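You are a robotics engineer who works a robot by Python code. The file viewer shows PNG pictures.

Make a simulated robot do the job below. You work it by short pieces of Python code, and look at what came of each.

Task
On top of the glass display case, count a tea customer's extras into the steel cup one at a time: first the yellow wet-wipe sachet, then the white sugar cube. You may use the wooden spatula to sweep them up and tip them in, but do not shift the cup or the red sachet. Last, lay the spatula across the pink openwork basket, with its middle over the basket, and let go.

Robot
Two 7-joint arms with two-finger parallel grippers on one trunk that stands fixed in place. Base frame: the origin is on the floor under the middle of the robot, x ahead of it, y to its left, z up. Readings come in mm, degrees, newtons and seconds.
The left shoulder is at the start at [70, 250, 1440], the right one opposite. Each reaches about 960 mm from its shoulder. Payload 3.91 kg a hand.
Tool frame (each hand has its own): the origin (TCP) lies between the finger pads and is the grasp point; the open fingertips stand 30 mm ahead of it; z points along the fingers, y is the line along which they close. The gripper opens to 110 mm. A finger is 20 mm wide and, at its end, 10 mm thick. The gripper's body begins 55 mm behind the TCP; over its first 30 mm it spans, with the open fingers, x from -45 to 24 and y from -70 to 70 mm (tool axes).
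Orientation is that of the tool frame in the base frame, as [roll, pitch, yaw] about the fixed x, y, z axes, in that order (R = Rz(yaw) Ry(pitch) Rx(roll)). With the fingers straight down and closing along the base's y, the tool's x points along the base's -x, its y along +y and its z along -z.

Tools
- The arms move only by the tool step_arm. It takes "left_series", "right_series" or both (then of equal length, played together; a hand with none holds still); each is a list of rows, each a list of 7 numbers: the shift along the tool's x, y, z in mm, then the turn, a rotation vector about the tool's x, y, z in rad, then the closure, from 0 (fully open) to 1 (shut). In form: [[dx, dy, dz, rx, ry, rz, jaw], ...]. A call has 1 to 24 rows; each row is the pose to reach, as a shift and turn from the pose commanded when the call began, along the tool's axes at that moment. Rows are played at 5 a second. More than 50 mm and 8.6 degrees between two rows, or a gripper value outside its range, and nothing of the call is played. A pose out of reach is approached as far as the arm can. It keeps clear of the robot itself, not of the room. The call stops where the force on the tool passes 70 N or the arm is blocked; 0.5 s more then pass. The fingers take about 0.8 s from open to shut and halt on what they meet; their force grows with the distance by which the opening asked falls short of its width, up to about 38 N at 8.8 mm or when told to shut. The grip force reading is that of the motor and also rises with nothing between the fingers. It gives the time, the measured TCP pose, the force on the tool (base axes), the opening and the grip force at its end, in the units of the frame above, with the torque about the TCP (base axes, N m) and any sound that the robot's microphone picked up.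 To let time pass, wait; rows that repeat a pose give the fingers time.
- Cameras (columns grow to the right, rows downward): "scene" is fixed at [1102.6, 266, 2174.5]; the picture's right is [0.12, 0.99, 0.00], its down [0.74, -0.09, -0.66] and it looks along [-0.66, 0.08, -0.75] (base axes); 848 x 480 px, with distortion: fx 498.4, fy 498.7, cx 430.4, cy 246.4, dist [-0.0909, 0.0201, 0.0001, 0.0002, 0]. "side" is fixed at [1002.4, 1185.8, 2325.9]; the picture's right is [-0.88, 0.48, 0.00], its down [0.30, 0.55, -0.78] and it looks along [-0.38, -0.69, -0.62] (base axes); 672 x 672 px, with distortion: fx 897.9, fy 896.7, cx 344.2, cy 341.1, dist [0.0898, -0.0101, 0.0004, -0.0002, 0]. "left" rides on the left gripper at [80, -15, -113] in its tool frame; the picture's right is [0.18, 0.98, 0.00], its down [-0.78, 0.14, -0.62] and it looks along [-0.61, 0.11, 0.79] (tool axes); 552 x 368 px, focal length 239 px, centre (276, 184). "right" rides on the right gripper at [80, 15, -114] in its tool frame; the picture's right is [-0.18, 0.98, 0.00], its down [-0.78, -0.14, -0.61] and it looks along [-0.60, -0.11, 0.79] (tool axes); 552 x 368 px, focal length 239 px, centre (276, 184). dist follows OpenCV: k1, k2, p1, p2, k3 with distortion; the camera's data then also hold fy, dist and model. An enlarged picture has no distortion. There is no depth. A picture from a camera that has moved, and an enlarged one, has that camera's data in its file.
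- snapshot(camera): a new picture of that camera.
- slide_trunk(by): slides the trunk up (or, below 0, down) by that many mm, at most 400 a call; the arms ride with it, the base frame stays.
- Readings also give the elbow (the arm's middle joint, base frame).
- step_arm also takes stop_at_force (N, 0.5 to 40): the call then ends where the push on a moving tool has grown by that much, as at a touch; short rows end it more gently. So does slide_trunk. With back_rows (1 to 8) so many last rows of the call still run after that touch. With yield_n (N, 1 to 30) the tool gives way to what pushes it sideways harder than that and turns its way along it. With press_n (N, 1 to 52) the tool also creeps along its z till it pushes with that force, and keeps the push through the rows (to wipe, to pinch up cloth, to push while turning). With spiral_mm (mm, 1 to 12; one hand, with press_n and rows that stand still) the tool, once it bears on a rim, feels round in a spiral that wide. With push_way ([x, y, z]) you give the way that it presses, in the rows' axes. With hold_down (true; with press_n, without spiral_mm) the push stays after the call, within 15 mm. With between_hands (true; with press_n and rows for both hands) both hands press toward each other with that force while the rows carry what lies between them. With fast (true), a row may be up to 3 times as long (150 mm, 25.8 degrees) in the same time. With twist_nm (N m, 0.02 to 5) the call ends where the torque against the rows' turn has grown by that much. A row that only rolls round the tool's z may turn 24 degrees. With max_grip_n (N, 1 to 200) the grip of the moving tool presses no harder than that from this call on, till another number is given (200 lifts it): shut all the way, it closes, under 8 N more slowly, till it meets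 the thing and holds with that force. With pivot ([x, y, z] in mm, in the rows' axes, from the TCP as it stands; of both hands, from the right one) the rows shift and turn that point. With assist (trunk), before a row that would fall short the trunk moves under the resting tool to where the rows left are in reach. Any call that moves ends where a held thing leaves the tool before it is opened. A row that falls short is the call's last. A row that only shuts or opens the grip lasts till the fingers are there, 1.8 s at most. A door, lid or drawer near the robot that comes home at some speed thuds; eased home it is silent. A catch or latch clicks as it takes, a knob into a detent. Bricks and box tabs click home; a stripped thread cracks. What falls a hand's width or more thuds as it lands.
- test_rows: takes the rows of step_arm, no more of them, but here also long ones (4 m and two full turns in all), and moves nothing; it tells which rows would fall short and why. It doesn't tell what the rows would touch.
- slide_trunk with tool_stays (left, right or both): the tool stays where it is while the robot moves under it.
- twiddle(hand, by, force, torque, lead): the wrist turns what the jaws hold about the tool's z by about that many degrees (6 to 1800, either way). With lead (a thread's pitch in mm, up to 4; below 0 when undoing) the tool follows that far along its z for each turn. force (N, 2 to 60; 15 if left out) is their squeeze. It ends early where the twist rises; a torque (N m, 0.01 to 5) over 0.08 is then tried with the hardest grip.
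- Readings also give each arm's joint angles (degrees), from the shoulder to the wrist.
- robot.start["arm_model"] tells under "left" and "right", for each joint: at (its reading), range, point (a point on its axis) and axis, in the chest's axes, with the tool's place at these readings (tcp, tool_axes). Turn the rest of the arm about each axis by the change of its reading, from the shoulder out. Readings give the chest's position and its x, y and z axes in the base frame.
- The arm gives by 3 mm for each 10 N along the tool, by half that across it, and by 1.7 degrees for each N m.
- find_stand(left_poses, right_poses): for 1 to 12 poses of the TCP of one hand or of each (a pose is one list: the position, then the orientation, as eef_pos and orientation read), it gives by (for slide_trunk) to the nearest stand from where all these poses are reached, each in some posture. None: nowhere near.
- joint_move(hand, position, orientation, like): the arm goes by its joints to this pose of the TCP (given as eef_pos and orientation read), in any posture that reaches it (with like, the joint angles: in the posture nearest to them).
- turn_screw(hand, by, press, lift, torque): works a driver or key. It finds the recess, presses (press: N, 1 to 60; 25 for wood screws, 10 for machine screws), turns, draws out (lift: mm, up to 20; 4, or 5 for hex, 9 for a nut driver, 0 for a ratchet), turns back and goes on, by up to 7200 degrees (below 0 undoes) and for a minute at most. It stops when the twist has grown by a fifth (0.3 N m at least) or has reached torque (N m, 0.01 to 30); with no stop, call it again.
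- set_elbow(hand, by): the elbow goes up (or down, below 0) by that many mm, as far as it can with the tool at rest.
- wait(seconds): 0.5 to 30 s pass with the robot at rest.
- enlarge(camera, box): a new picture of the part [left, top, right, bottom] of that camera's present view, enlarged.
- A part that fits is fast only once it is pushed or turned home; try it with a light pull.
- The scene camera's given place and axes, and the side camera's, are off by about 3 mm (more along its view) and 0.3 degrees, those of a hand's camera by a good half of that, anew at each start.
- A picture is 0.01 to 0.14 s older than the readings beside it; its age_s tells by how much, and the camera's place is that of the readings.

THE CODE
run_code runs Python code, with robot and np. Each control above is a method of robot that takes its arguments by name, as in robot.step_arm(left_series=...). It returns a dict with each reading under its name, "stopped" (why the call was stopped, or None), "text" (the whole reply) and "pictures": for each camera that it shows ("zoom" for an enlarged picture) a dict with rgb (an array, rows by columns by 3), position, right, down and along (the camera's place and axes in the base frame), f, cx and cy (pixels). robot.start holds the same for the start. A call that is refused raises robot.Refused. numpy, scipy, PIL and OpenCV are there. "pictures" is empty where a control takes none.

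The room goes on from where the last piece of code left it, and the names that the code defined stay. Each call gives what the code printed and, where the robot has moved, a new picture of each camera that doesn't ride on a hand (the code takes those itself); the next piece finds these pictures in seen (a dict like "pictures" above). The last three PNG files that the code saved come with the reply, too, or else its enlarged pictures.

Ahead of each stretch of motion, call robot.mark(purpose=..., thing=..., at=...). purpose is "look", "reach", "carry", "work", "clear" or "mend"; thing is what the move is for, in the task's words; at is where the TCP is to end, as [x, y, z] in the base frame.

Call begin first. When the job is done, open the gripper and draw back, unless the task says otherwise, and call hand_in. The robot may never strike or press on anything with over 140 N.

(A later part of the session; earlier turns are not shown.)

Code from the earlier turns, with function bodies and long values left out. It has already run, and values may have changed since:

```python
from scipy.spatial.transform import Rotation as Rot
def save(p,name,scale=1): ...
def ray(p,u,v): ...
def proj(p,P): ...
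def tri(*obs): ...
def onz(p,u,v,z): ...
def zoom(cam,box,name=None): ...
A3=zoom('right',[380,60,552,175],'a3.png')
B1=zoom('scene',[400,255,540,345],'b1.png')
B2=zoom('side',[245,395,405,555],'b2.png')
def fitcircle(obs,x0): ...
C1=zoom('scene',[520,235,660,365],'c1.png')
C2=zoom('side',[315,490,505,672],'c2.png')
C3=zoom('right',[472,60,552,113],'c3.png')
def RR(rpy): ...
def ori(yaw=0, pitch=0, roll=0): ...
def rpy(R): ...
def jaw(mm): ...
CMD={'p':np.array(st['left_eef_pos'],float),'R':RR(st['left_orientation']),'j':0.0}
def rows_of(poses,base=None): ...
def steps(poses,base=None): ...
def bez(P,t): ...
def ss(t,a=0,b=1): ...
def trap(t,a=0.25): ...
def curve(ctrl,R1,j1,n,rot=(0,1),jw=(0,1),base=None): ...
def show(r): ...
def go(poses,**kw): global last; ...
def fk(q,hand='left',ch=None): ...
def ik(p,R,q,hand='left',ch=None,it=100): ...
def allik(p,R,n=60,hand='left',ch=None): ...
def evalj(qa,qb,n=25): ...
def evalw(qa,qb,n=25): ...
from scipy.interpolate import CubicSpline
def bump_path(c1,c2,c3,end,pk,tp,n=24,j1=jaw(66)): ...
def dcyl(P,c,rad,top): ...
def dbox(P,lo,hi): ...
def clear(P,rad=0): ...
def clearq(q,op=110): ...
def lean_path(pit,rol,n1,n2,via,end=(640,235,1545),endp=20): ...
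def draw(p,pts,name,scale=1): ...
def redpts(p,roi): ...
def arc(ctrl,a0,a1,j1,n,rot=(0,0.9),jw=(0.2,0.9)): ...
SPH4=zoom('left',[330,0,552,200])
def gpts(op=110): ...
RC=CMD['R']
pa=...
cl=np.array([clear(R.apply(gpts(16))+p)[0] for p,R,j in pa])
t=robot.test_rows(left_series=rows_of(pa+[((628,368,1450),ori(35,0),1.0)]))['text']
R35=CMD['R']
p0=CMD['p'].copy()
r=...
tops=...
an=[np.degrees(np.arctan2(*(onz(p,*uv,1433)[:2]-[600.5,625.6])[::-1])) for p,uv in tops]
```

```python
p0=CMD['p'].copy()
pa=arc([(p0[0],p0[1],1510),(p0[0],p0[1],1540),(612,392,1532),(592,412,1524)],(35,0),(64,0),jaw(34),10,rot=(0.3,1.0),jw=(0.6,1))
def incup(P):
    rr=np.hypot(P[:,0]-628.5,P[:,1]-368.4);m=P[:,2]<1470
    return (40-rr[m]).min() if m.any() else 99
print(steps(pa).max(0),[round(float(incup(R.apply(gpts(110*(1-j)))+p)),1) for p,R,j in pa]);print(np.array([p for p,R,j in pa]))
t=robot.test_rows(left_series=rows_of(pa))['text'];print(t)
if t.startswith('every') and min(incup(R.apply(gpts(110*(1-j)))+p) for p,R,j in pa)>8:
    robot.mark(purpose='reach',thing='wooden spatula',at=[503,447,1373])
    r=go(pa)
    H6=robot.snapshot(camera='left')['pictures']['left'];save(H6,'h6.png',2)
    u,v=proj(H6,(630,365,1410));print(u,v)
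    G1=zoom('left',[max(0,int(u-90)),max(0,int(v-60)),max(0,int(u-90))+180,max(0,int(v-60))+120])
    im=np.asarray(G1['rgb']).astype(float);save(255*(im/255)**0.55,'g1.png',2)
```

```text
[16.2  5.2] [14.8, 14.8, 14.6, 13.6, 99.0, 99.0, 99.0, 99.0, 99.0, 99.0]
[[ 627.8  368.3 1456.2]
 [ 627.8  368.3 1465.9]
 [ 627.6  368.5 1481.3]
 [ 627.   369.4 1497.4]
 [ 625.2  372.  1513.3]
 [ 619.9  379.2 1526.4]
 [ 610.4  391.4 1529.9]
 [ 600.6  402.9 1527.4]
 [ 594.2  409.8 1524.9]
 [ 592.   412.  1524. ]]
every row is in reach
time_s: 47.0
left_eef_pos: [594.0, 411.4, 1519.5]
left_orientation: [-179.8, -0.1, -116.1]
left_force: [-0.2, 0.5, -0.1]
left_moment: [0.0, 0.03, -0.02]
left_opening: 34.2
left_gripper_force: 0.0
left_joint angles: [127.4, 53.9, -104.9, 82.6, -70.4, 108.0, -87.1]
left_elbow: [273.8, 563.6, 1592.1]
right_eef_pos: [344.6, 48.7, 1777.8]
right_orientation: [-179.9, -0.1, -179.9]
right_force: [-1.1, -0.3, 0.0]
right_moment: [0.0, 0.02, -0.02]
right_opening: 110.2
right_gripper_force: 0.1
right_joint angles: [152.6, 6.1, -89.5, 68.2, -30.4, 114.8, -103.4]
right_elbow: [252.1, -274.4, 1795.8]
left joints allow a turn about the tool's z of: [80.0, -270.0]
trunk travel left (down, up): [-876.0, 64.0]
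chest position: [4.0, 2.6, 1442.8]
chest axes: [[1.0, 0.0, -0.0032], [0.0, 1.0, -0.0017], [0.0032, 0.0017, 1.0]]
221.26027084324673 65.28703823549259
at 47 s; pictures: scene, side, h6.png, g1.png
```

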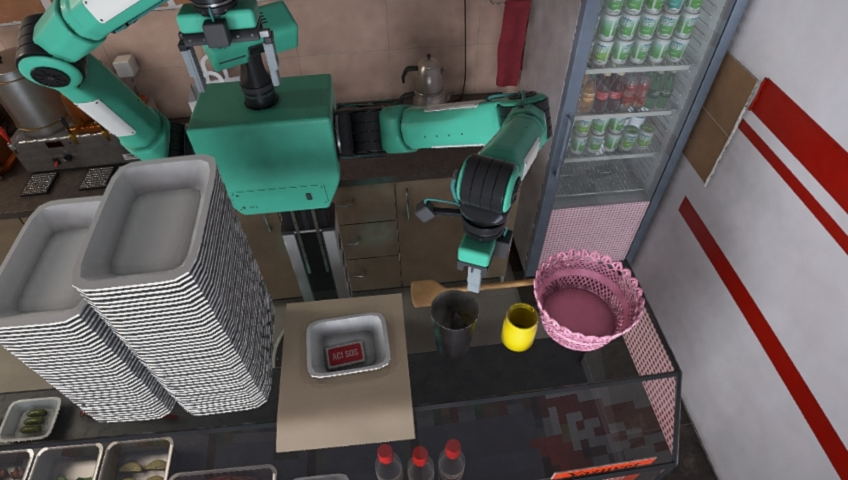

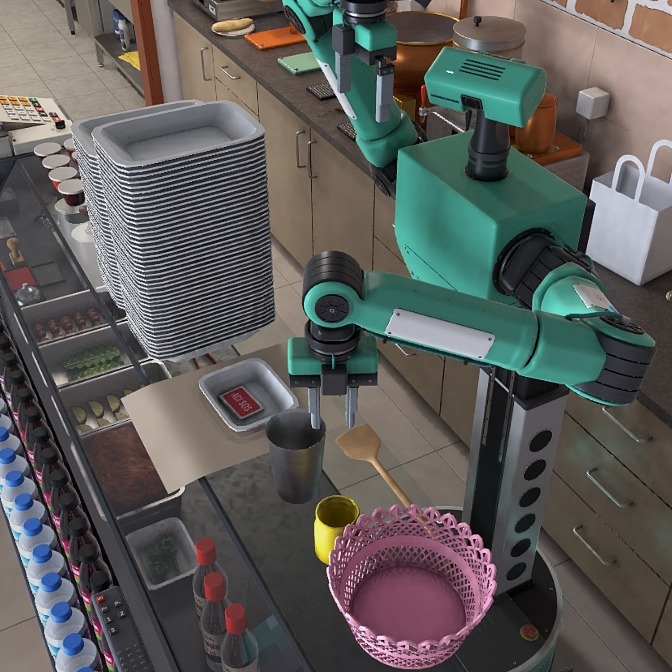

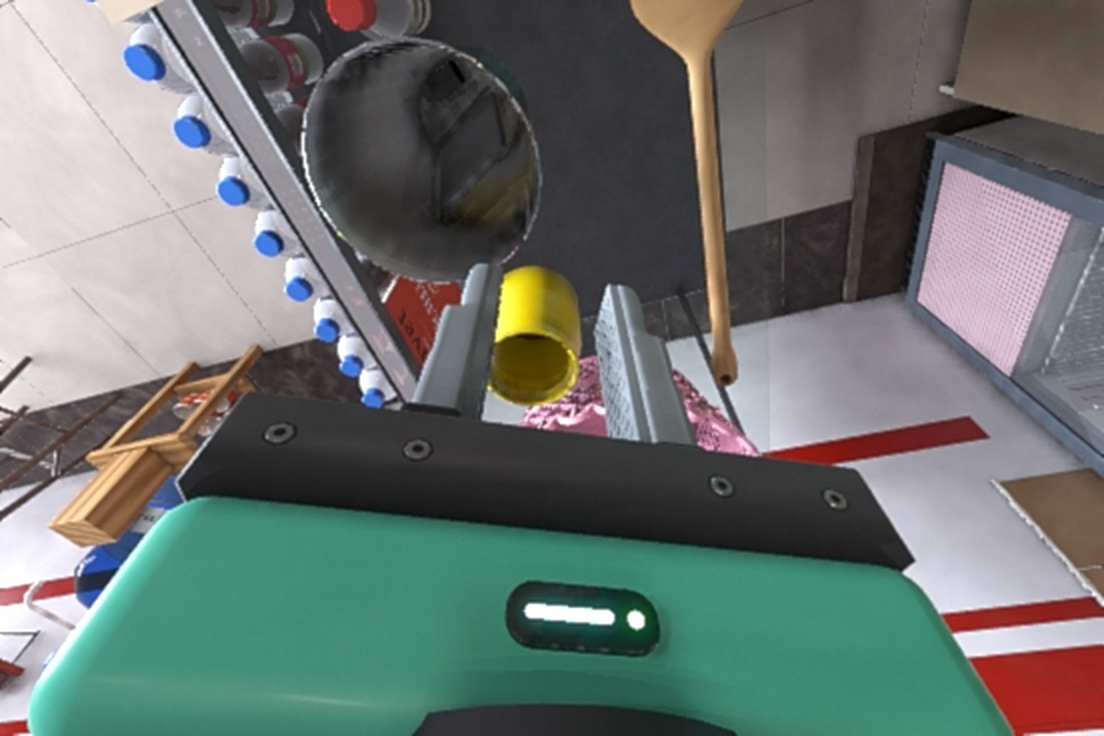

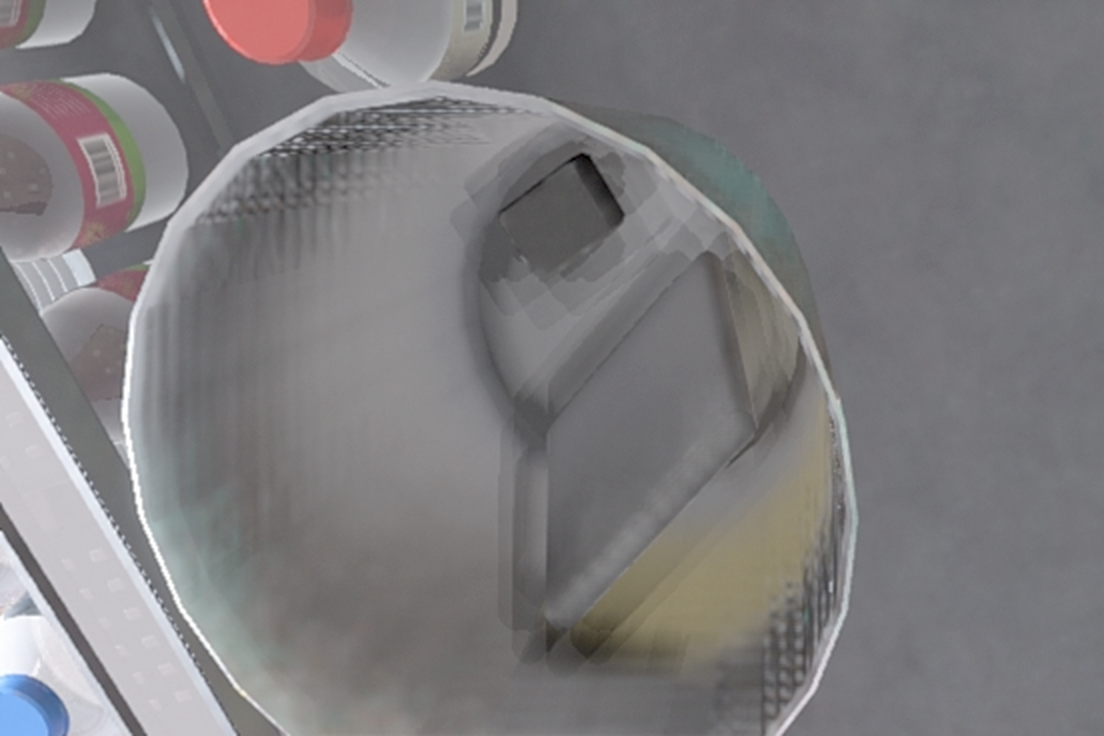

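```python
np.set_printoptions(precision=1,suppress=True,linewidth=150)
K1=zoom('left',[200,0,500,200],'k1.png')
def hline(p,a,b):
    o,d1=ray(p,*a);_,d2=ray(p,*b);n=np.cross(d1,d2);n/=np.linalg.norm(n);return o,n
planes=[hline(H6,(701/2,80/2),(721/2,330/2)),hline(SPH4,(664/2,150/2),(756/2,580/2)),hline(B1,(400,180),(760,143)),hline(B2,(552,293),(665,440)),hline(A3,(185,116),(450,70))]
for y in (400,447,500,560):
    A=np.array([[n[0],n[2]] for o,n in planes]);b=np.array([n@o-n[1]*y for o,n in planes])
    x=np.linalg.lstsq(A,b,rcond=None)[0];print(y,x,A@x-b)
print('hole',tri((H6,727/2,378/2),(SPH4,776/2,664/2),(C3,474,137)))
print('end',onz(H6,726/2,385/2,1347),onz(SPH4,772/2,679/2,1347),onz(C3,508,117,1347))
print('width',np.linalg.norm(onz(SPH4,680/2,330/2,1346)-onz(SPH4,720/2,322/2,1346)),np.linalg.norm(onz(B1,550,153,1346)-onz(B1,552,181,1346)))
```

```text
400 [ 503.4 1338.3] [-1.6 -1.7  3.7 -1.3  1.3]
447 [ 503.3 1338. ] [-1.6 -1.3  3.9 -1.8  1.4]
500 [ 503.3 1337.7] [-1.6 -0.9  4.  -2.4  1.4]
560 [ 503.1 1337.3] [-1.6 -0.5  4.2 -3.   1.4]
hole (array([ 503.6,  604.1, 1339.3]), [0.6, 0.5, 0.2])
end [ 506.5  603.2 1347. ] [ 509.8  603.6 1347. ] [ 495.6  604.1 1347. ]
width 12.329806451059612 13.559439560173596
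at 47 s; pictures: k1.png
```

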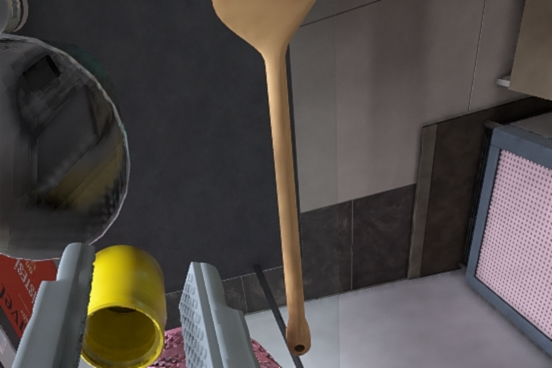

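```python
pa=arc([(540,430,1520),(503.5,438,1490),(503.5,438,1396)],(64,0),(90,0),jaw(36),11,rot=(0,0.7),jw=(0,1))
cl=np.array([clear(R.apply(gpts(36))+p) for p,R,j in pa+[((503.5,438,1371),ori(90,0),0)]]);print(steps(pa).max(0),cl.min(0))
t=robot.test_rows(left_series=rows_of(pa+[((503.5,438,1370),ori(90,0),0.7),((470,438,1420),ori(90,0),0.7),((480,460,1505),ori(90,0),0.7),((601,616,1500),ori(90,0),0.7),((601,616,1455),ori(90,0),0.7),((601,616,1540),ori(90,0),0.7)]))['text'];print(t)
if t.startswith('every') and cl[:,:3].min()>14:
    robot.mark(purpose='reach',thing='wooden spatula',at=[503.5,438,1371])
    r=go(pa)
    H7=robot.snapshot(camera='left')['pictures']['left'];save(H7,'h7.png',2)
    F1=zoom('scene',[400,235,540,325],'f1.png');F2=zoom('side',[320,400,450,530],'f2.png')
```

```text
[21.6  4.2] [ 29.3  56.3  31.5 272.6 136.7   2. ]
every row is in reach
time_s: 49.4
left_eef_pos: [504.0, 436.7, 1393.9]
left_orientation: [-179.7, -0.1, -89.9]
left_force: [0.4, 0.0, 0.1]
left_moment: [0.0, -0.04, -0.01]
left_opening: 35.1
left_gripper_force: 0.1
left_joint angles: [126.5, 72.0, -111.5, 107.4, -75.9, 99.2, -55.5]
left_elbow: [186.4, 622.7, 1519.5]
right_eef_pos: [344.6, 48.6, 1777.8]
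right_orientation: [-179.9, -0.1, -179.9]
right_force: [0.1, -0.2, 0.0]
right_moment: [0.03, 0.02, 0.03]
right_opening: 110.2
right_gripper_force: 0.0
right_joint angles: [152.6, 6.1, -89.5, 68.0, -30.5, 114.9, -103.5]
right_elbow: [249.9, -270.6, 1794.7]
left joints allow a turn about the tool's z of: [110.0, -230.0]
trunk travel left (down, up): [-876.0, 64.0]
chest position: [2.5, 2.5, 1441.1]
chest axes: [[1.0, 0.0, -0.0029], [0.0, 1.0, -0.0019], [0.0029, 0.0019, 1.0]]
at 49 s; pictures: scene, side, h7.png, f1.png, f2.png
```

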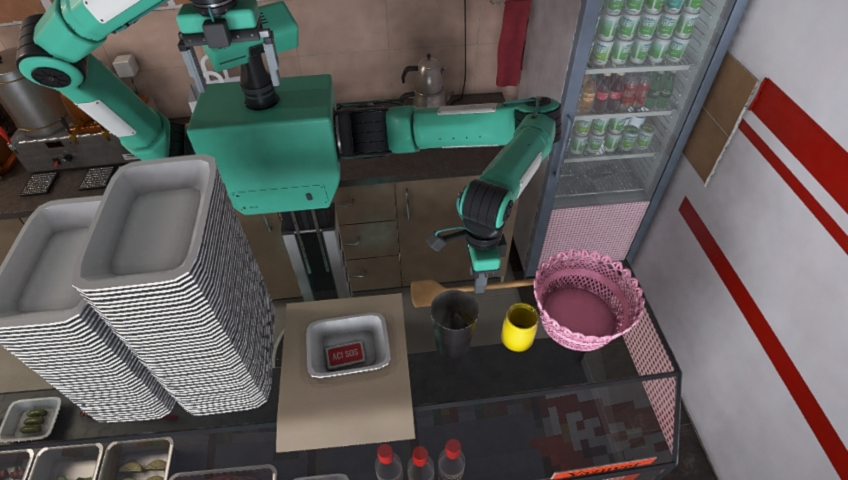

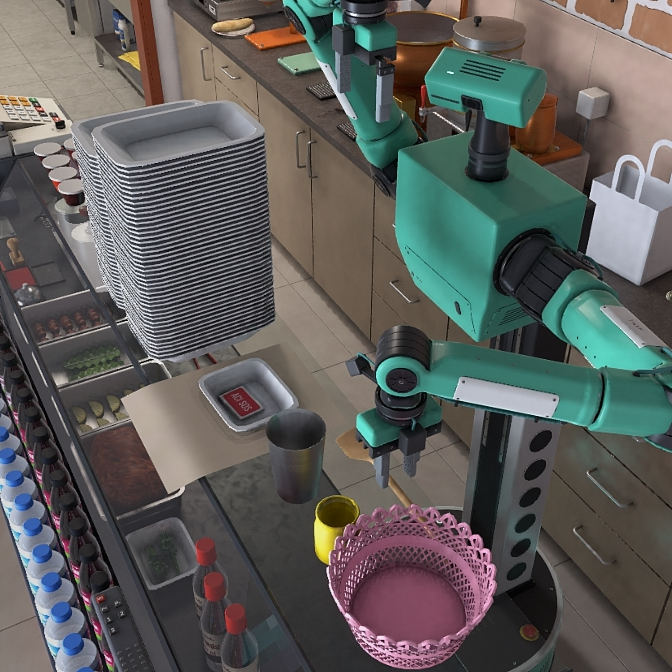

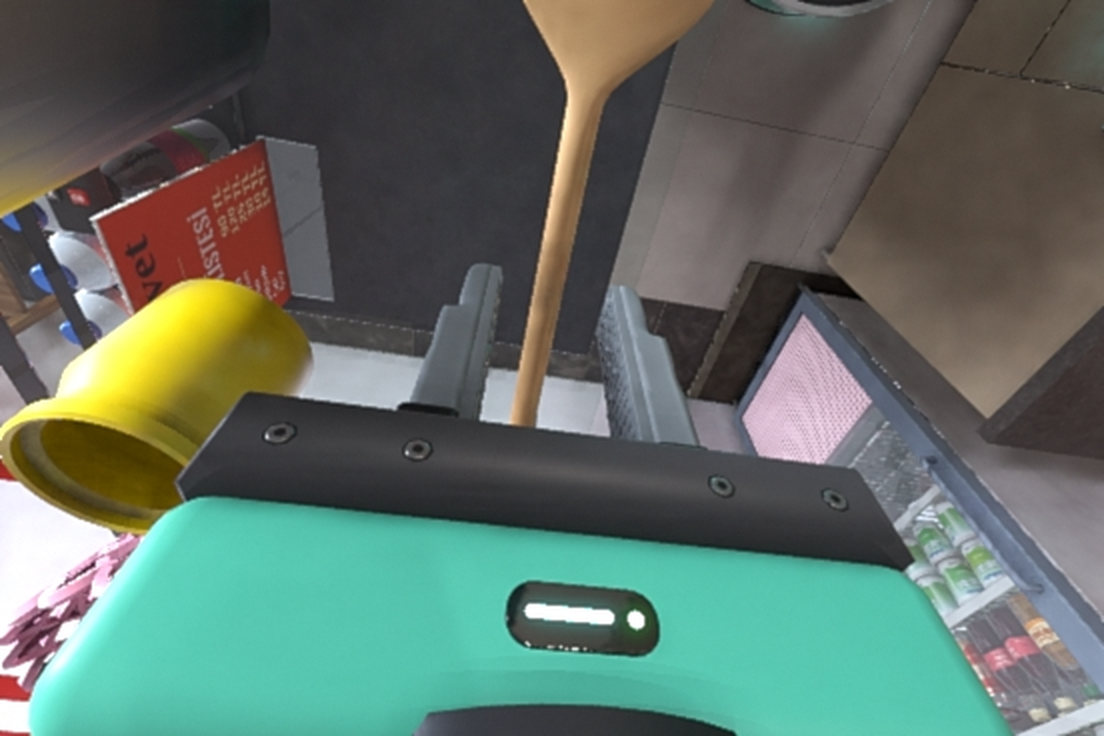

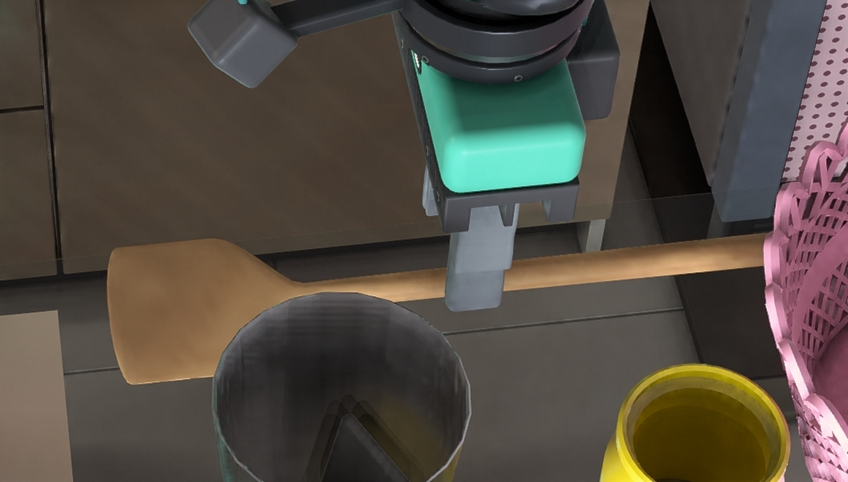

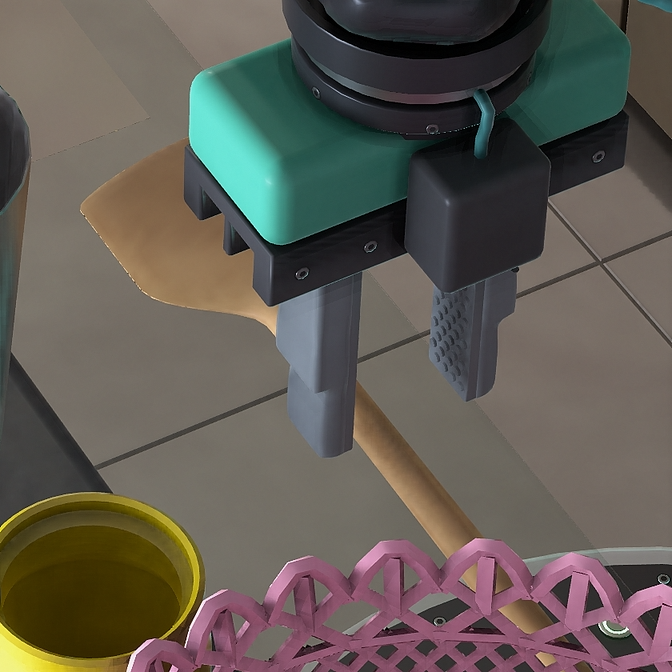

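```python
print([onz(H7,u/2,v/2,1345) for u,v in [(584,110),(551,280),(524,415)]], onz(H7,566/2,110/2,1345)-onz(H7,602/2,114/2,1345))
R90=ori(90,0);p0=CMD['p'].copy();meas=np.array(last['left_eef_pos'])
xh=float(np.clip(onz(H7,551/2,280/2,1345)[0],502,506));print(xh)
robot.mark(purpose='reach',thing='wooden spatula',at=[xh,438,1371])
zs=[1391,1386,1381,1377,1374.5,1373,1371.8,1370.6,1369.4,1368.2,1367,1365.8,1364.6]
pl=[((p0[0]+(xh-0.3-p0[0])*min(1,(i+1)/3),438,z),R90,jaw(36-8*min(1,(i+1)/4))) for i,z in enumerate(zs)]
r=go(pl,stop_at_force=2.5)
G1=zoom('left',[200,90,360,197],'g1.png');F2=zoom('side',[350,440,440,530],'f2.png')
```

```text
[array([ 504.1,  382.1, 1345. ]), array([ 503.7,  440.3, 1345. ]), array([ 503.5,  511.5, 1345. ])] [11.   0.9  0. ]
503.70434874426104
time_s: 51.7
left_eef_pos: [506.0, 436.7, 1369.5]
left_orientation: [-179.9, 0.0, -89.8]
left_force: [0.0, -0.3, 1.2]
left_moment: [0.01, -0.01, -0.02]
left_opening: 28.2
left_gripper_force: 0.1
left_joint angles: [124.1, 72.6, -112.0, 108.4, -77.5, 97.0, -55.2]
left_elbow: [186.4, 628.8, 1514.5]
right_eef_pos: [344.7, 47.7, 1778.0]
right_orientation: [-179.9, -0.1, -179.9]
right_force: [-0.4, -0.4, 0.4]
right_moment: [0.02, -0.01, 0.01]
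right_opening: 110.2
right_gripper_force: 0.1
right_joint angles: [152.6, 6.0, -89.5, 67.9, -30.5, 114.9, -103.5]
right_elbow: [249.9, -270.6, 1794.7]
left joints allow a turn about the tool's z of: [110.0, -230.0]
trunk travel left (down, up): [-877.0, 63.0]
chest position: [2.6, 2.5, 1441.1]
chest axes: [[1.0, 0.0, -0.0029], [0.0, 1.0, -0.0019], [0.0029, 0.0019, 1.0]]
stopped in row 9 (left hand): the force on the tool changed by as much as was asked; the commanded pose now lies on the row's line, as far along as the tool got
at 52 s; pictures: scene, side, g1.png, f2.png
```

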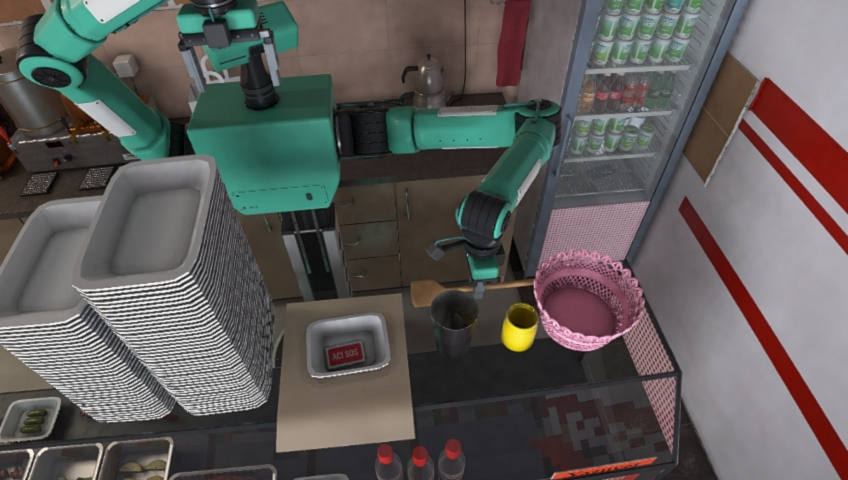

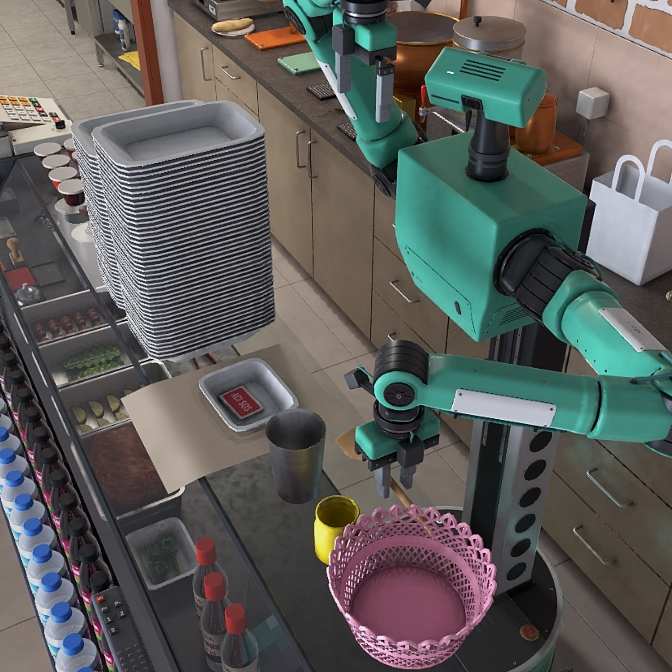

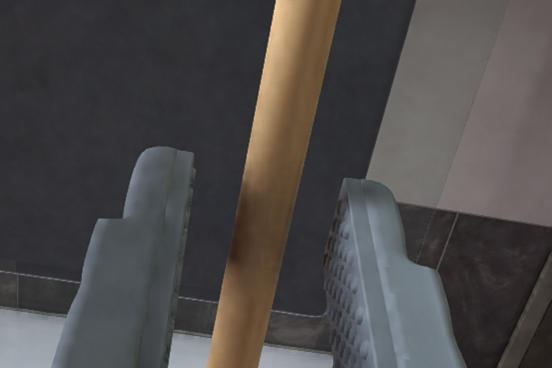

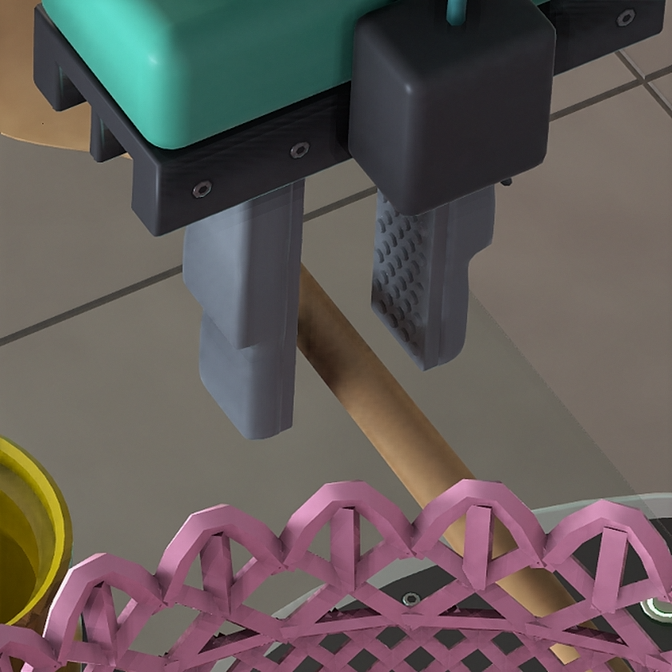

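```python
CMD.update(p=np.array(last['left_eef_pos']),R=R90)
r=go([(CMD['p']+[0,0,0.3],R90,1.0)],max_grip_n=30)
G1=zoom('left',[200,90,360,197],'g1.png')
Tg=np.array(r['left_eef_pos'])
spw=[(504+dx,y,z) for y in np.arange(380,612,15) for dx in (-7,7) for z in (1339.5,1351)]+[(504+dx,612,z) for dx in (-9,9) for z in (1339.5,1351)]+[(503+dx,y,z) for y in (304,328,350) for dx in (-30,0,30) for z in (1339.5,1351)]
SPT=R90.inv().apply(np.array(spw)-Tg)
def dbask(P):
    rr=np.hypot(P[:,0]-601,P[:,1]-626);w=77+(103-77)*np.clip((P[:,2]-1340)/85,0,1)
    dr=rr-w;dz=P[:,2]-1434
    return np.where((dr>0)&(dz>0),np.hypot(dr,dz),np.maximum(dr,dz)).min()
p0=CMD['p'].copy()
way=np.array([p0,p0+[-1,0,4],p0+[-9,-1,17],p0+[-26,-2,50],(476,448,1470),(503,490,1503),(560,570,1506),(596,610,1492),(601,616,1486)])
d=np.r_[0,np.cumsum(np.linalg.norm(np.diff(way,axis=0),axis=1))];csp=CubicSpline(d,way)
n=21;sp=np.minimum(np.minimum(3+4*np.arange(n),26),3+5*np.arange(n)[::-1]);cs_=np.cumsum(sp)/sp.sum()
carry=[(csp(c*d[-1]),R90,1.0) for c in cs_]
for p,R,j in carry:
    W=R.apply(SPT)+p;print(p,round(dbask(W),1),clear(np.vstack([W,R.apply(gpts(12))+p]))[[0,2,5]],round(dbask(R.apply(gpts(12))+p),1))
print(steps(carry).max(0),robot.test_rows(left_series=rows_of(carry))['text'])
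```

```text
time_s: 52.5
left_eef_pos: [505.6, 436.8, 1369.6]
left_orientation: [-179.6, 0.0, -90.0]
left_force: [1.0, -0.7, 2.2]
left_moment: [-0.02, -0.02, 0.0]
left_opening: 10.2
left_gripper_force: 22.5
left_joint angles: [124.1, 72.9, -111.9, 108.7, -77.7, 96.7, -55.3]
left_elbow: [184.8, 626.1, 1511.6]
right_eef_pos: [344.8, 47.2, 1778.1]
right_orientation: [-179.9, -0.1, 180.0]
right_force: [-0.1, -0.4, 0.1]
right_moment: [0.01, -0.01, 0.01]
right_opening: 110.2
right_gripper_force: 0.0
right_joint angles: [152.6, 6.1, -89.5, 67.9, -30.5, 114.9, -103.5]
right_elbow: [249.9, -270.6, 1794.7]
left joints allow a turn about the tool's z of: [110.0, -230.0]
trunk travel left (down, up): [-877.0, 63.0]
chest position: [2.7, 2.3, 1441.1]
chest axes: [[1.0, -0.0001, -0.003], [0.0001, 1.0, -0.0017], [0.003, 0.0017, 1.0]]
[ 505.5  436.7 1372.2] 8.1 [27.  30.8  3.1] 55.4
[ 503.3  436.5 1377.5] 8.6 [28.5 34.5  8.4] 56.6
[ 498.3  435.9 1385.1] 11.4 [32.1 42.3 16. ] 60.0
[ 491.3  435.  1395.4] 15.3 [37.3 53.6 26.3] 66.2
[ 484.1  434.4 1409.2] 18.3 [43.4 67.7 40.1] 75.0
[ 477.8  435.3 1427.4] 18.8 [54.1 84.6 58.3] 86.3
[ 474.3  439.4 1448.9] 16.8 [ 69.7 102.9  79.8] 98.4
[ 475.7  447.3 1468.8] 15.7 [ 83.1 110.8  99.7] 98.1
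[ 482.4  459.6 1484.6] 22.2 [ 76.3 106.2 115.5] 86.6
[ 492.8  475.2 1496.2] 32.1 [ 66.1  99.9 127.1] 72.8
[ 504.7  492.4 1503.8] 39.7 [ 56.   94.1 134.7] 59.6
[ 516.5  510.1 1508. ] 43.9 [ 46.2  87.5 138.9] 49.7
[ 528.4  527.7 1509.4] 45.3 [ 40.   82.5 140.3] 45.5
[ 540.7  545.3 1508.8] 44.7 [ 37.6  71.  139.7] 44.8
[ 553.8  562.5 1507. ] 42.9 [ 39.2  61.5 137.9] 43.0
[ 568.   579.2 1504.6] 40.5 [ 45.3  56.5 135.5] 40.6
[ 580.8  593.2 1501.2] 37.1 [ 53.7  53.1 132.1] 37.2
[ 590.3  603.5 1496.6] 32.5 [ 61.6  48.5 127.5] 32.6
[ 596.4  610.5 1491.6] 27.5 [ 67.8  43.5 122.5] 27.6
[ 599.8  614.5 1487.7] 23.6 [ 71.7  39.6 118.6] 23.7
[ 601.  616. 1486.] 21.9 [ 73.2  37.9 116.9] 22.0
[22.3  0. ] every row is in reach
at 52 s; pictures: scene, side, g1.png
```

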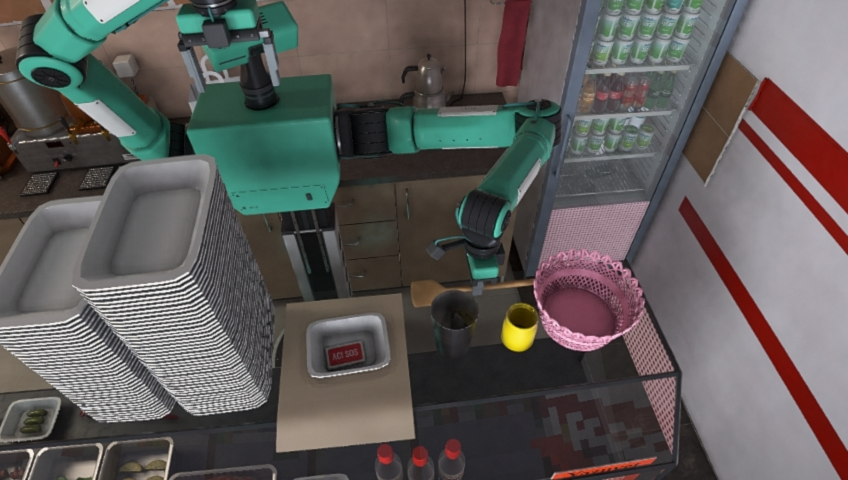

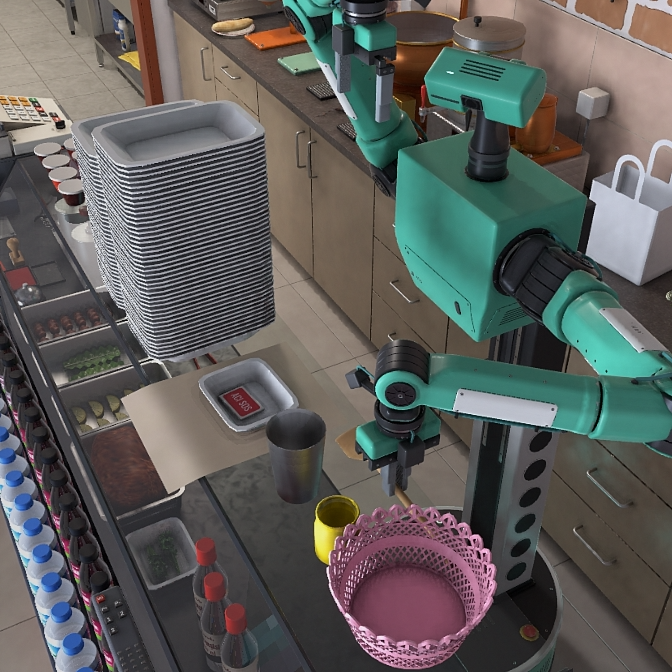

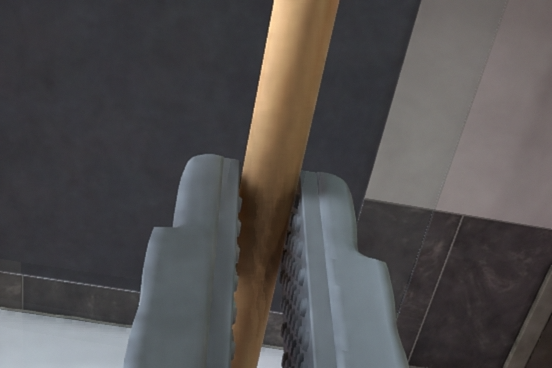

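```python
robot.mark(purpose='carry',thing='wooden spatula',at=[601,616,1460])
p0=CMD['p'].copy()
r=go([(p0+d_,R90,1.0) for d_ in ([-0.3,0,2],[-2.5,-0.5,7],[-7,-2,14],[-11,-3.5,20])])
G1=zoom('left',[200,90,360,197],'g1.png');F2=zoom('side',[320,400,450,530],'f2.png');F1=zoom('scene',[400,235,540,325],'f1.png')
```

```text
time_s: 53.8
left_eef_pos: [494.7, 433.1, 1388.4]
left_orientation: [-179.6, -0.1, -90.0]
left_force: [0.1, 0.4, -0.2]
left_moment: [0.02, -0.02, -0.01]
left_opening: 10.0
left_gripper_force: 29.6
left_joint angles: [125.7, 73.3, -110.2, 109.7, -76.1, 99.4, -54.1]
left_elbow: [184.6, 625.6, 1518.7]
right_eef_pos: [344.7, 47.4, 1778.1]
right_orientation: [-179.9, -0.1, -179.9]
right_force: [-0.5, -1.5, 0.3]
right_moment: [0.0, 0.02, 0.03]
right_opening: 110.2
right_gripper_force: 0.2
right_joint angles: [152.6, 6.1, -89.5, 67.9, -30.5, 114.9, -103.5]
right_elbow: [249.9, -270.6, 1794.7]
left joints allow a turn about the tool's z of: [110.0, -230.0]
trunk travel left (down, up): [-877.0, 63.0]
chest position: [2.5, 2.5, 1441.1]
chest axes: [[1.0, 0.0, -0.0029], [0.0, 1.0, -0.0019], [0.0029, 0.0019, 1.0]]
at 54 s; pictures: scene, side, g1.png, f2.png, f1.png
```

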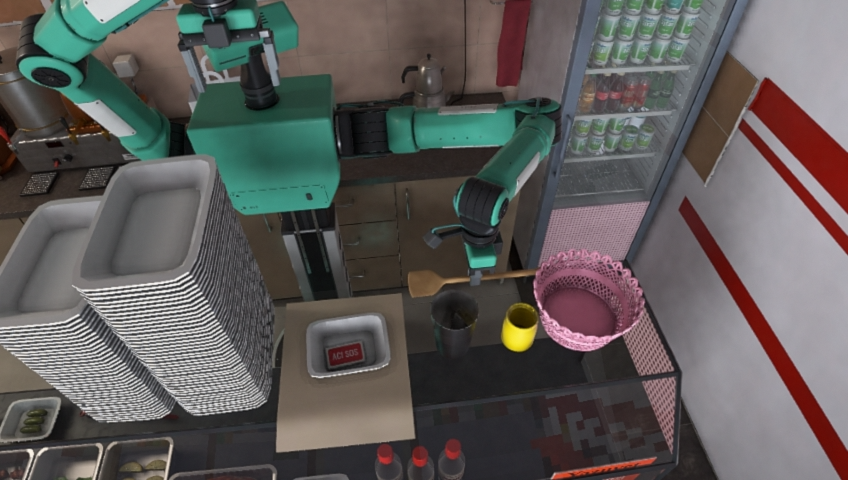

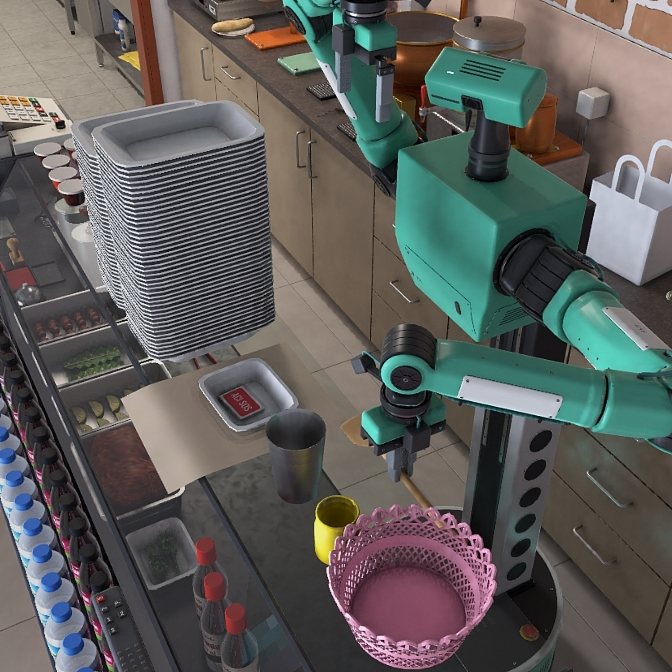

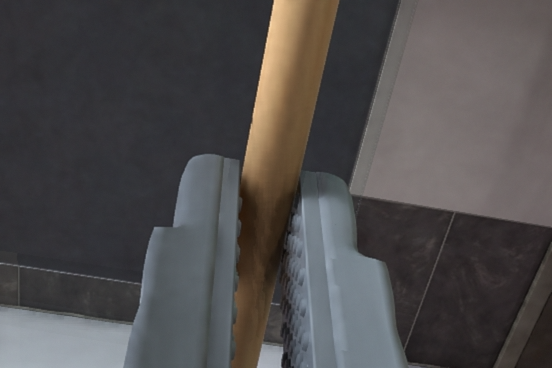

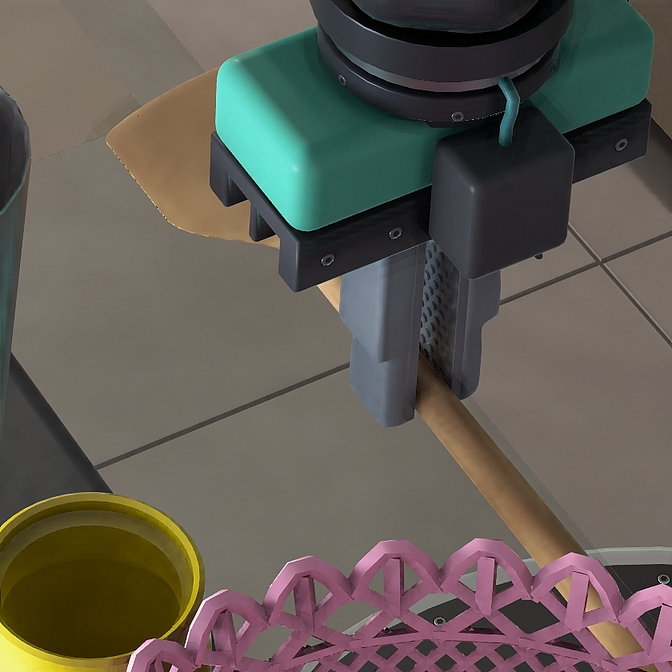

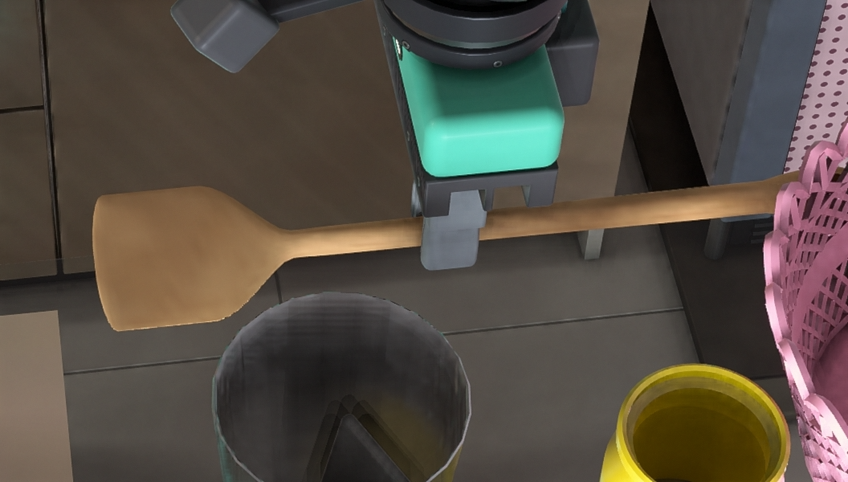

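```python
p0=CMD['p'].copy()
way=np.array([p0,(483,431,1412),(476,436,1448),(481,455,1484),(506,494,1505),(560,570,1506),(596,610,1492),(601,616,1486)])
d=np.r_[0,np.cumsum(np.linalg.norm(np.diff(way,axis=0),axis=1))];csp=CubicSpline(d,way)
n=18;sp=np.minimum(np.minimum(5+6*np.arange(n),26),3+5*np.arange(n)[::-1]);cs_=np.cumsum(sp)/sp.sum()
carry=[(csp(c*d[-1]),R90,1.0) for c in cs_]
cl=np.array([np.r_[dbask(R.apply(SPT)+p),clear(R.apply(np.vstack([SPT,gpts(12)]))+p)[[0,2]]] for p,R,j in carry]);print(cl.T)
t=robot.test_rows(left_series=rows_of(carry))['text'];print(t,steps(carry).max(0))
if t.startswith('every') and cl.min()>12:
    r=go(carry)
    H8=robot.snapshot(camera='left')['pictures']['left'];save(H8,'h8.png',2)
    F1=zoom('scene',[490,220,710,360],'f1.png');F2=zoom('side',[305,462,515,672],'f2.png')
```

```text
[[ 15.2  17.6  19.2  17.3  15.3  18.2  29.1  37.7  42.6  44.7  44.7  43.3  41.   37.8  33.   27.8  23.7  21.9]
 [ 35.1  38.8  44.9  57.2  74.5  79.9  72.4  61.4  50.   41.6  37.6  38.4  43.9  52.5  60.8  67.4  71.6  73.2]
 [ 52.5  61.4  74.6  91.5 109.6 109.4 104.6  97.6  90.2  83.8  74.3  63.3  57.1  53.8  49.   43.8  39.7  37.9]]
every row is in reach [23.5  0. ]
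time_s: 57.9
left_eef_pos: [599.2, 616.1, 1487.6]
left_orientation: [-179.8, 0.0, -90.1]
left_force: [0.6, 0.3, -0.9]
left_moment: [0.0, 0.02, 0.01]
left_opening: 10.0
left_gripper_force: 29.6
left_joint angles: [124.9, 61.6, -107.9, 62.8, -81.7, 108.6, -90.0]
left_elbow: [242.9, 592.3, 1558.0]
right_eef_pos: [344.7, 47.2, 1778.1]
right_orientation: [-179.9, -0.1, -179.9]
right_force: [-0.3, 0.8, 0.4]
right_moment: [0.0, -0.02, 0.0]
right_opening: 110.2
right_gripper_force: 0.0
right_joint angles: [152.6, 6.2, -89.5, 68.3, -30.5, 114.7, -103.3]
right_elbow: [254.0, -274.1, 1796.6]
left joints allow a turn about the tool's z of: [80.0, -260.0]
trunk travel left (down, up): [-877.0, 63.0]
chest position: [5.0, 1.6, 1442.8]
chest axes: [[1.0, 0.0, -0.0033], [0.0, 1.0, -0.0021], [0.0033, 0.0021, 1.0]]
at 58 s; pictures: scene, side, h8.png, f1.png, f2.png
```

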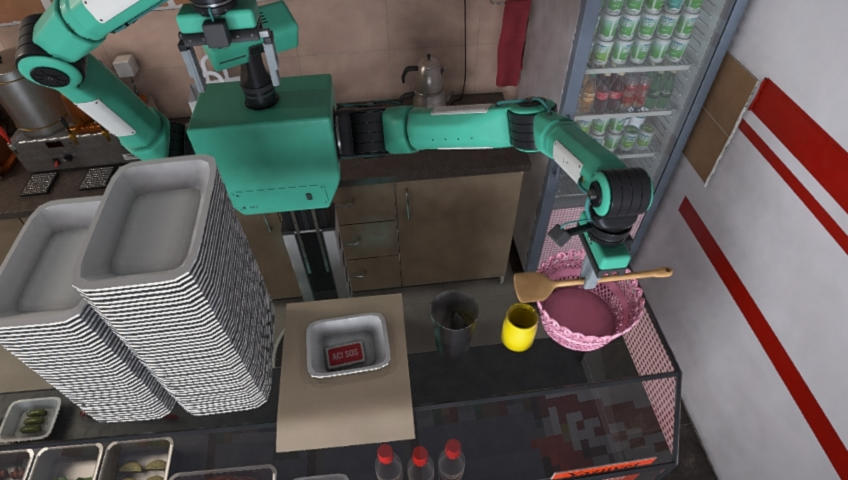

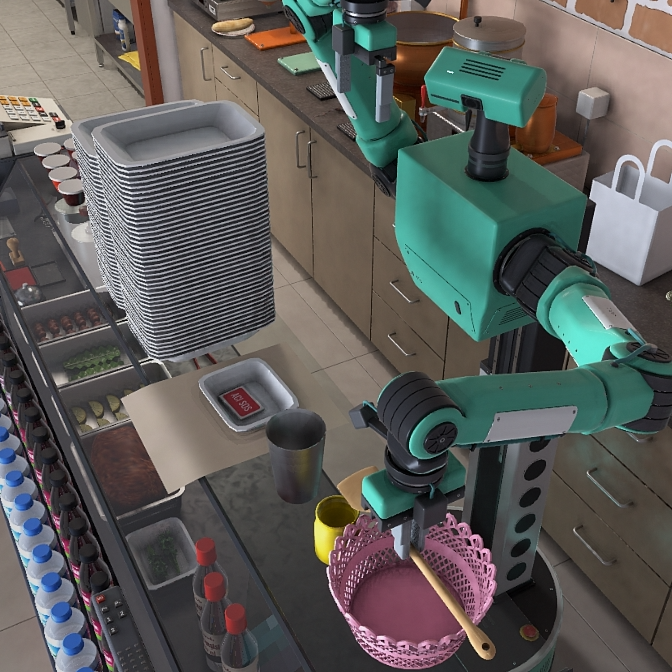

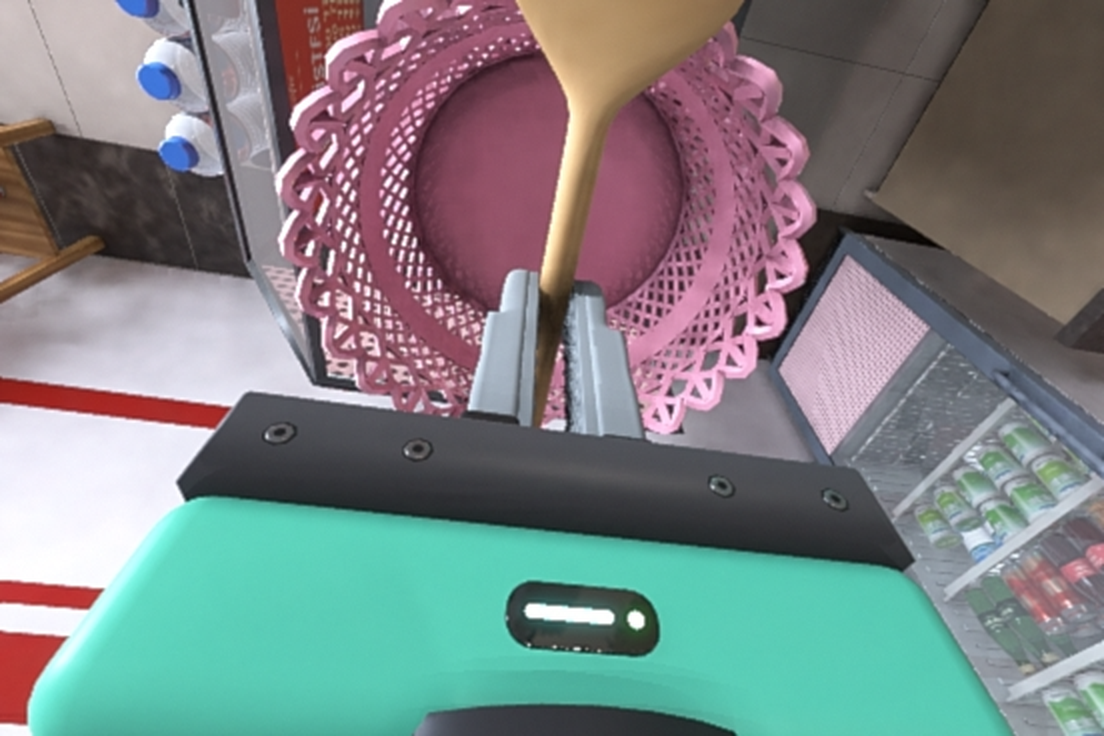

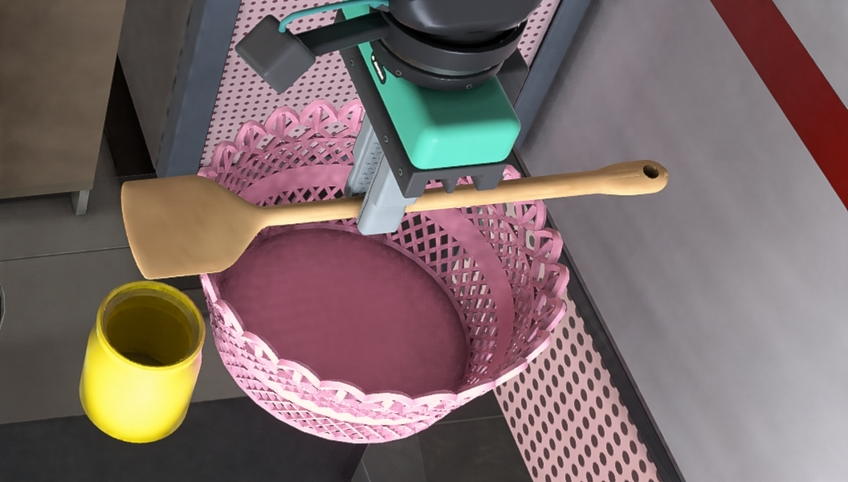

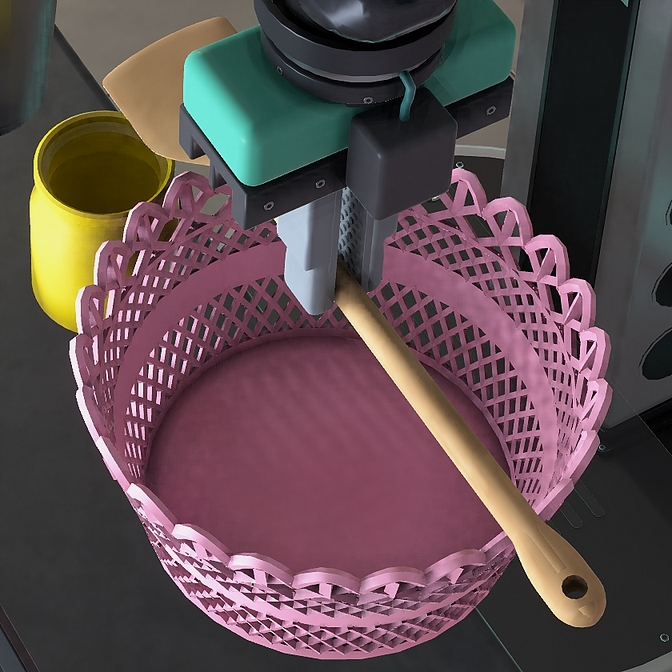

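```python
print('hole',tri((F1,650,171),(F2,574,587)),'blade corners',tri((F1,124,183),(F2,224,17)),tri((F1,144,277),(F2,103,83)))
print('floor',fitcircle([(H8,[(u/2,v/2) for u,v in [(415,185),(440,105),(500,60),(683,185),(660,110),(650,275),(440,262),(480,303)]]),(C1,[(248,245),(290,203),(345,192),(420,203),(480,245),(514,310)]),(C2,[(128,430),(180,335),(310,288),(440,325),(520,410),(532,470)])],[601,626,1345,75])[0])
print('rim',[onz(H8,u/2,v/2,1432) for u,v in [(280,245),(278,180),(816,215),(808,155),(805,275)]])
print('tops near +y',[onz(F2,u,v,1433) for u,v in [(325,568),(395,568),(460,552)]])
print('notches',[onz(F2,u,v,1428) for u,v in [(290,575),(362,578),(430,570),(485,553)]])
```

```text
hole (array([ 600.5,  770.5, 1468.1]), [1.9, 1.9]) blade corners (array([ 570.9,  486.2, 1466.2]), [1.2, 1.2]) (array([ 626.1,  485.2, 1455.6]), [1.8, 1.8])
floor [ 599.   626.3 1343.1   72.1]
rim [array([ 698.7,  626.3, 1432. ]), array([ 695.5,  601.8, 1432. ]), array([ 508.7,  579.5, 1432. ]), array([ 521.6,  561.4, 1432. ]), array([ 500.8,  601.9, 1432. ])]
tops near +y [array([ 658.4,  706. , 1433. ]), array([ 636.9,  717.8, 1433. ]), array([ 613.2,  723.5, 1433. ])]
notches [array([ 668.8,  699.7, 1428. ]), array([ 647.2,  713. , 1428. ]), array([ 624.4,  721.8, 1428. ]), array([ 603.5,  725.5, 1428. ])]
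at 58 s; pictures: none, as the robot has not moved
```

```python
ax0=CMD['p']+25*R90.apply([0,0,1])
pl=[]
for i,z in enumerate([1457,1452,1447,1443,1440,1438,1436.8,1435.6,1434.4,1433.2,1432,1430.8,1429.6,1428.4,1427.2,1426]):
    f=float(ss((i+1)/5));R=Rot.from_euler('y',-9.5*f,degrees=True)*R90
    ax=np.array([ax0[0]+1.3*f,ax0[1],z]);pl.append((ax-25*R.apply([0,0,1]),R,1.0))
t=robot.test_rows(left_series=rows_of(pl))['text'];print(t,steps(pl).max(0))
if t.startswith('every'):
    robot.mark(purpose='carry',thing='wooden spatula',at=[598,616,1459])
    r=go(pl,stop_at_force=2)
    H9=robot.snapshot(camera='left')['pictures']['left'];save(H9,'h9.png',2)
    F1=zoom('scene',[490,220,710,360],'f1.png');F2=zoom('side',[305,462,515,672],'f2.png')
```

```text
every row is in reach [5.2 2.8]
time_s: 61.5
left_eef_pos: [596.5, 615.4, 1455.7]
left_orientation: [-170.5, -0.3, -89.8]
left_force: [-0.3, -1.1, -0.7]
left_moment: [-0.02, 0.01, 0.06]
left_opening: 9.9
left_gripper_force: 28.7
left_joint angles: [123.4, 68.8, -105.9, 73.0, -83.6, 98.3, -86.4]
left_elbow: [209.5, 616.4, 1527.7]
right_eef_pos: [345.0, 47.7, 1777.9]
right_orientation: [-179.9, -0.1, -179.9]
right_force: [-0.4, -1.2, 0.2]
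right_moment: [0.01, -0.01, 0.0]
right_opening: 110.2
right_gripper_force: 0.1
right_joint angles: [152.6, 6.2, -89.5, 68.3, -30.5, 114.8, -103.4]
right_elbow: [251.5, -272.7, 1799.7]
left joints allow a turn about the tool's z of: [80.0, -260.0]
trunk travel left (down, up): [-878.0, 62.0]
chest position: [4.9, 1.9, 1442.8]
chest axes: [[1.0, 0.0, -0.0032], [0.0, 1.0, -0.0023], [0.0032, 0.0023, 1.0]]
stopped in row 16 (left hand): the force on the tool changed by as much as was asked; the commanded pose now lies on the row's line, as far along as the tool got
at 61 s; pictures: scene, side, h9.png, f1.png, f2.png
```

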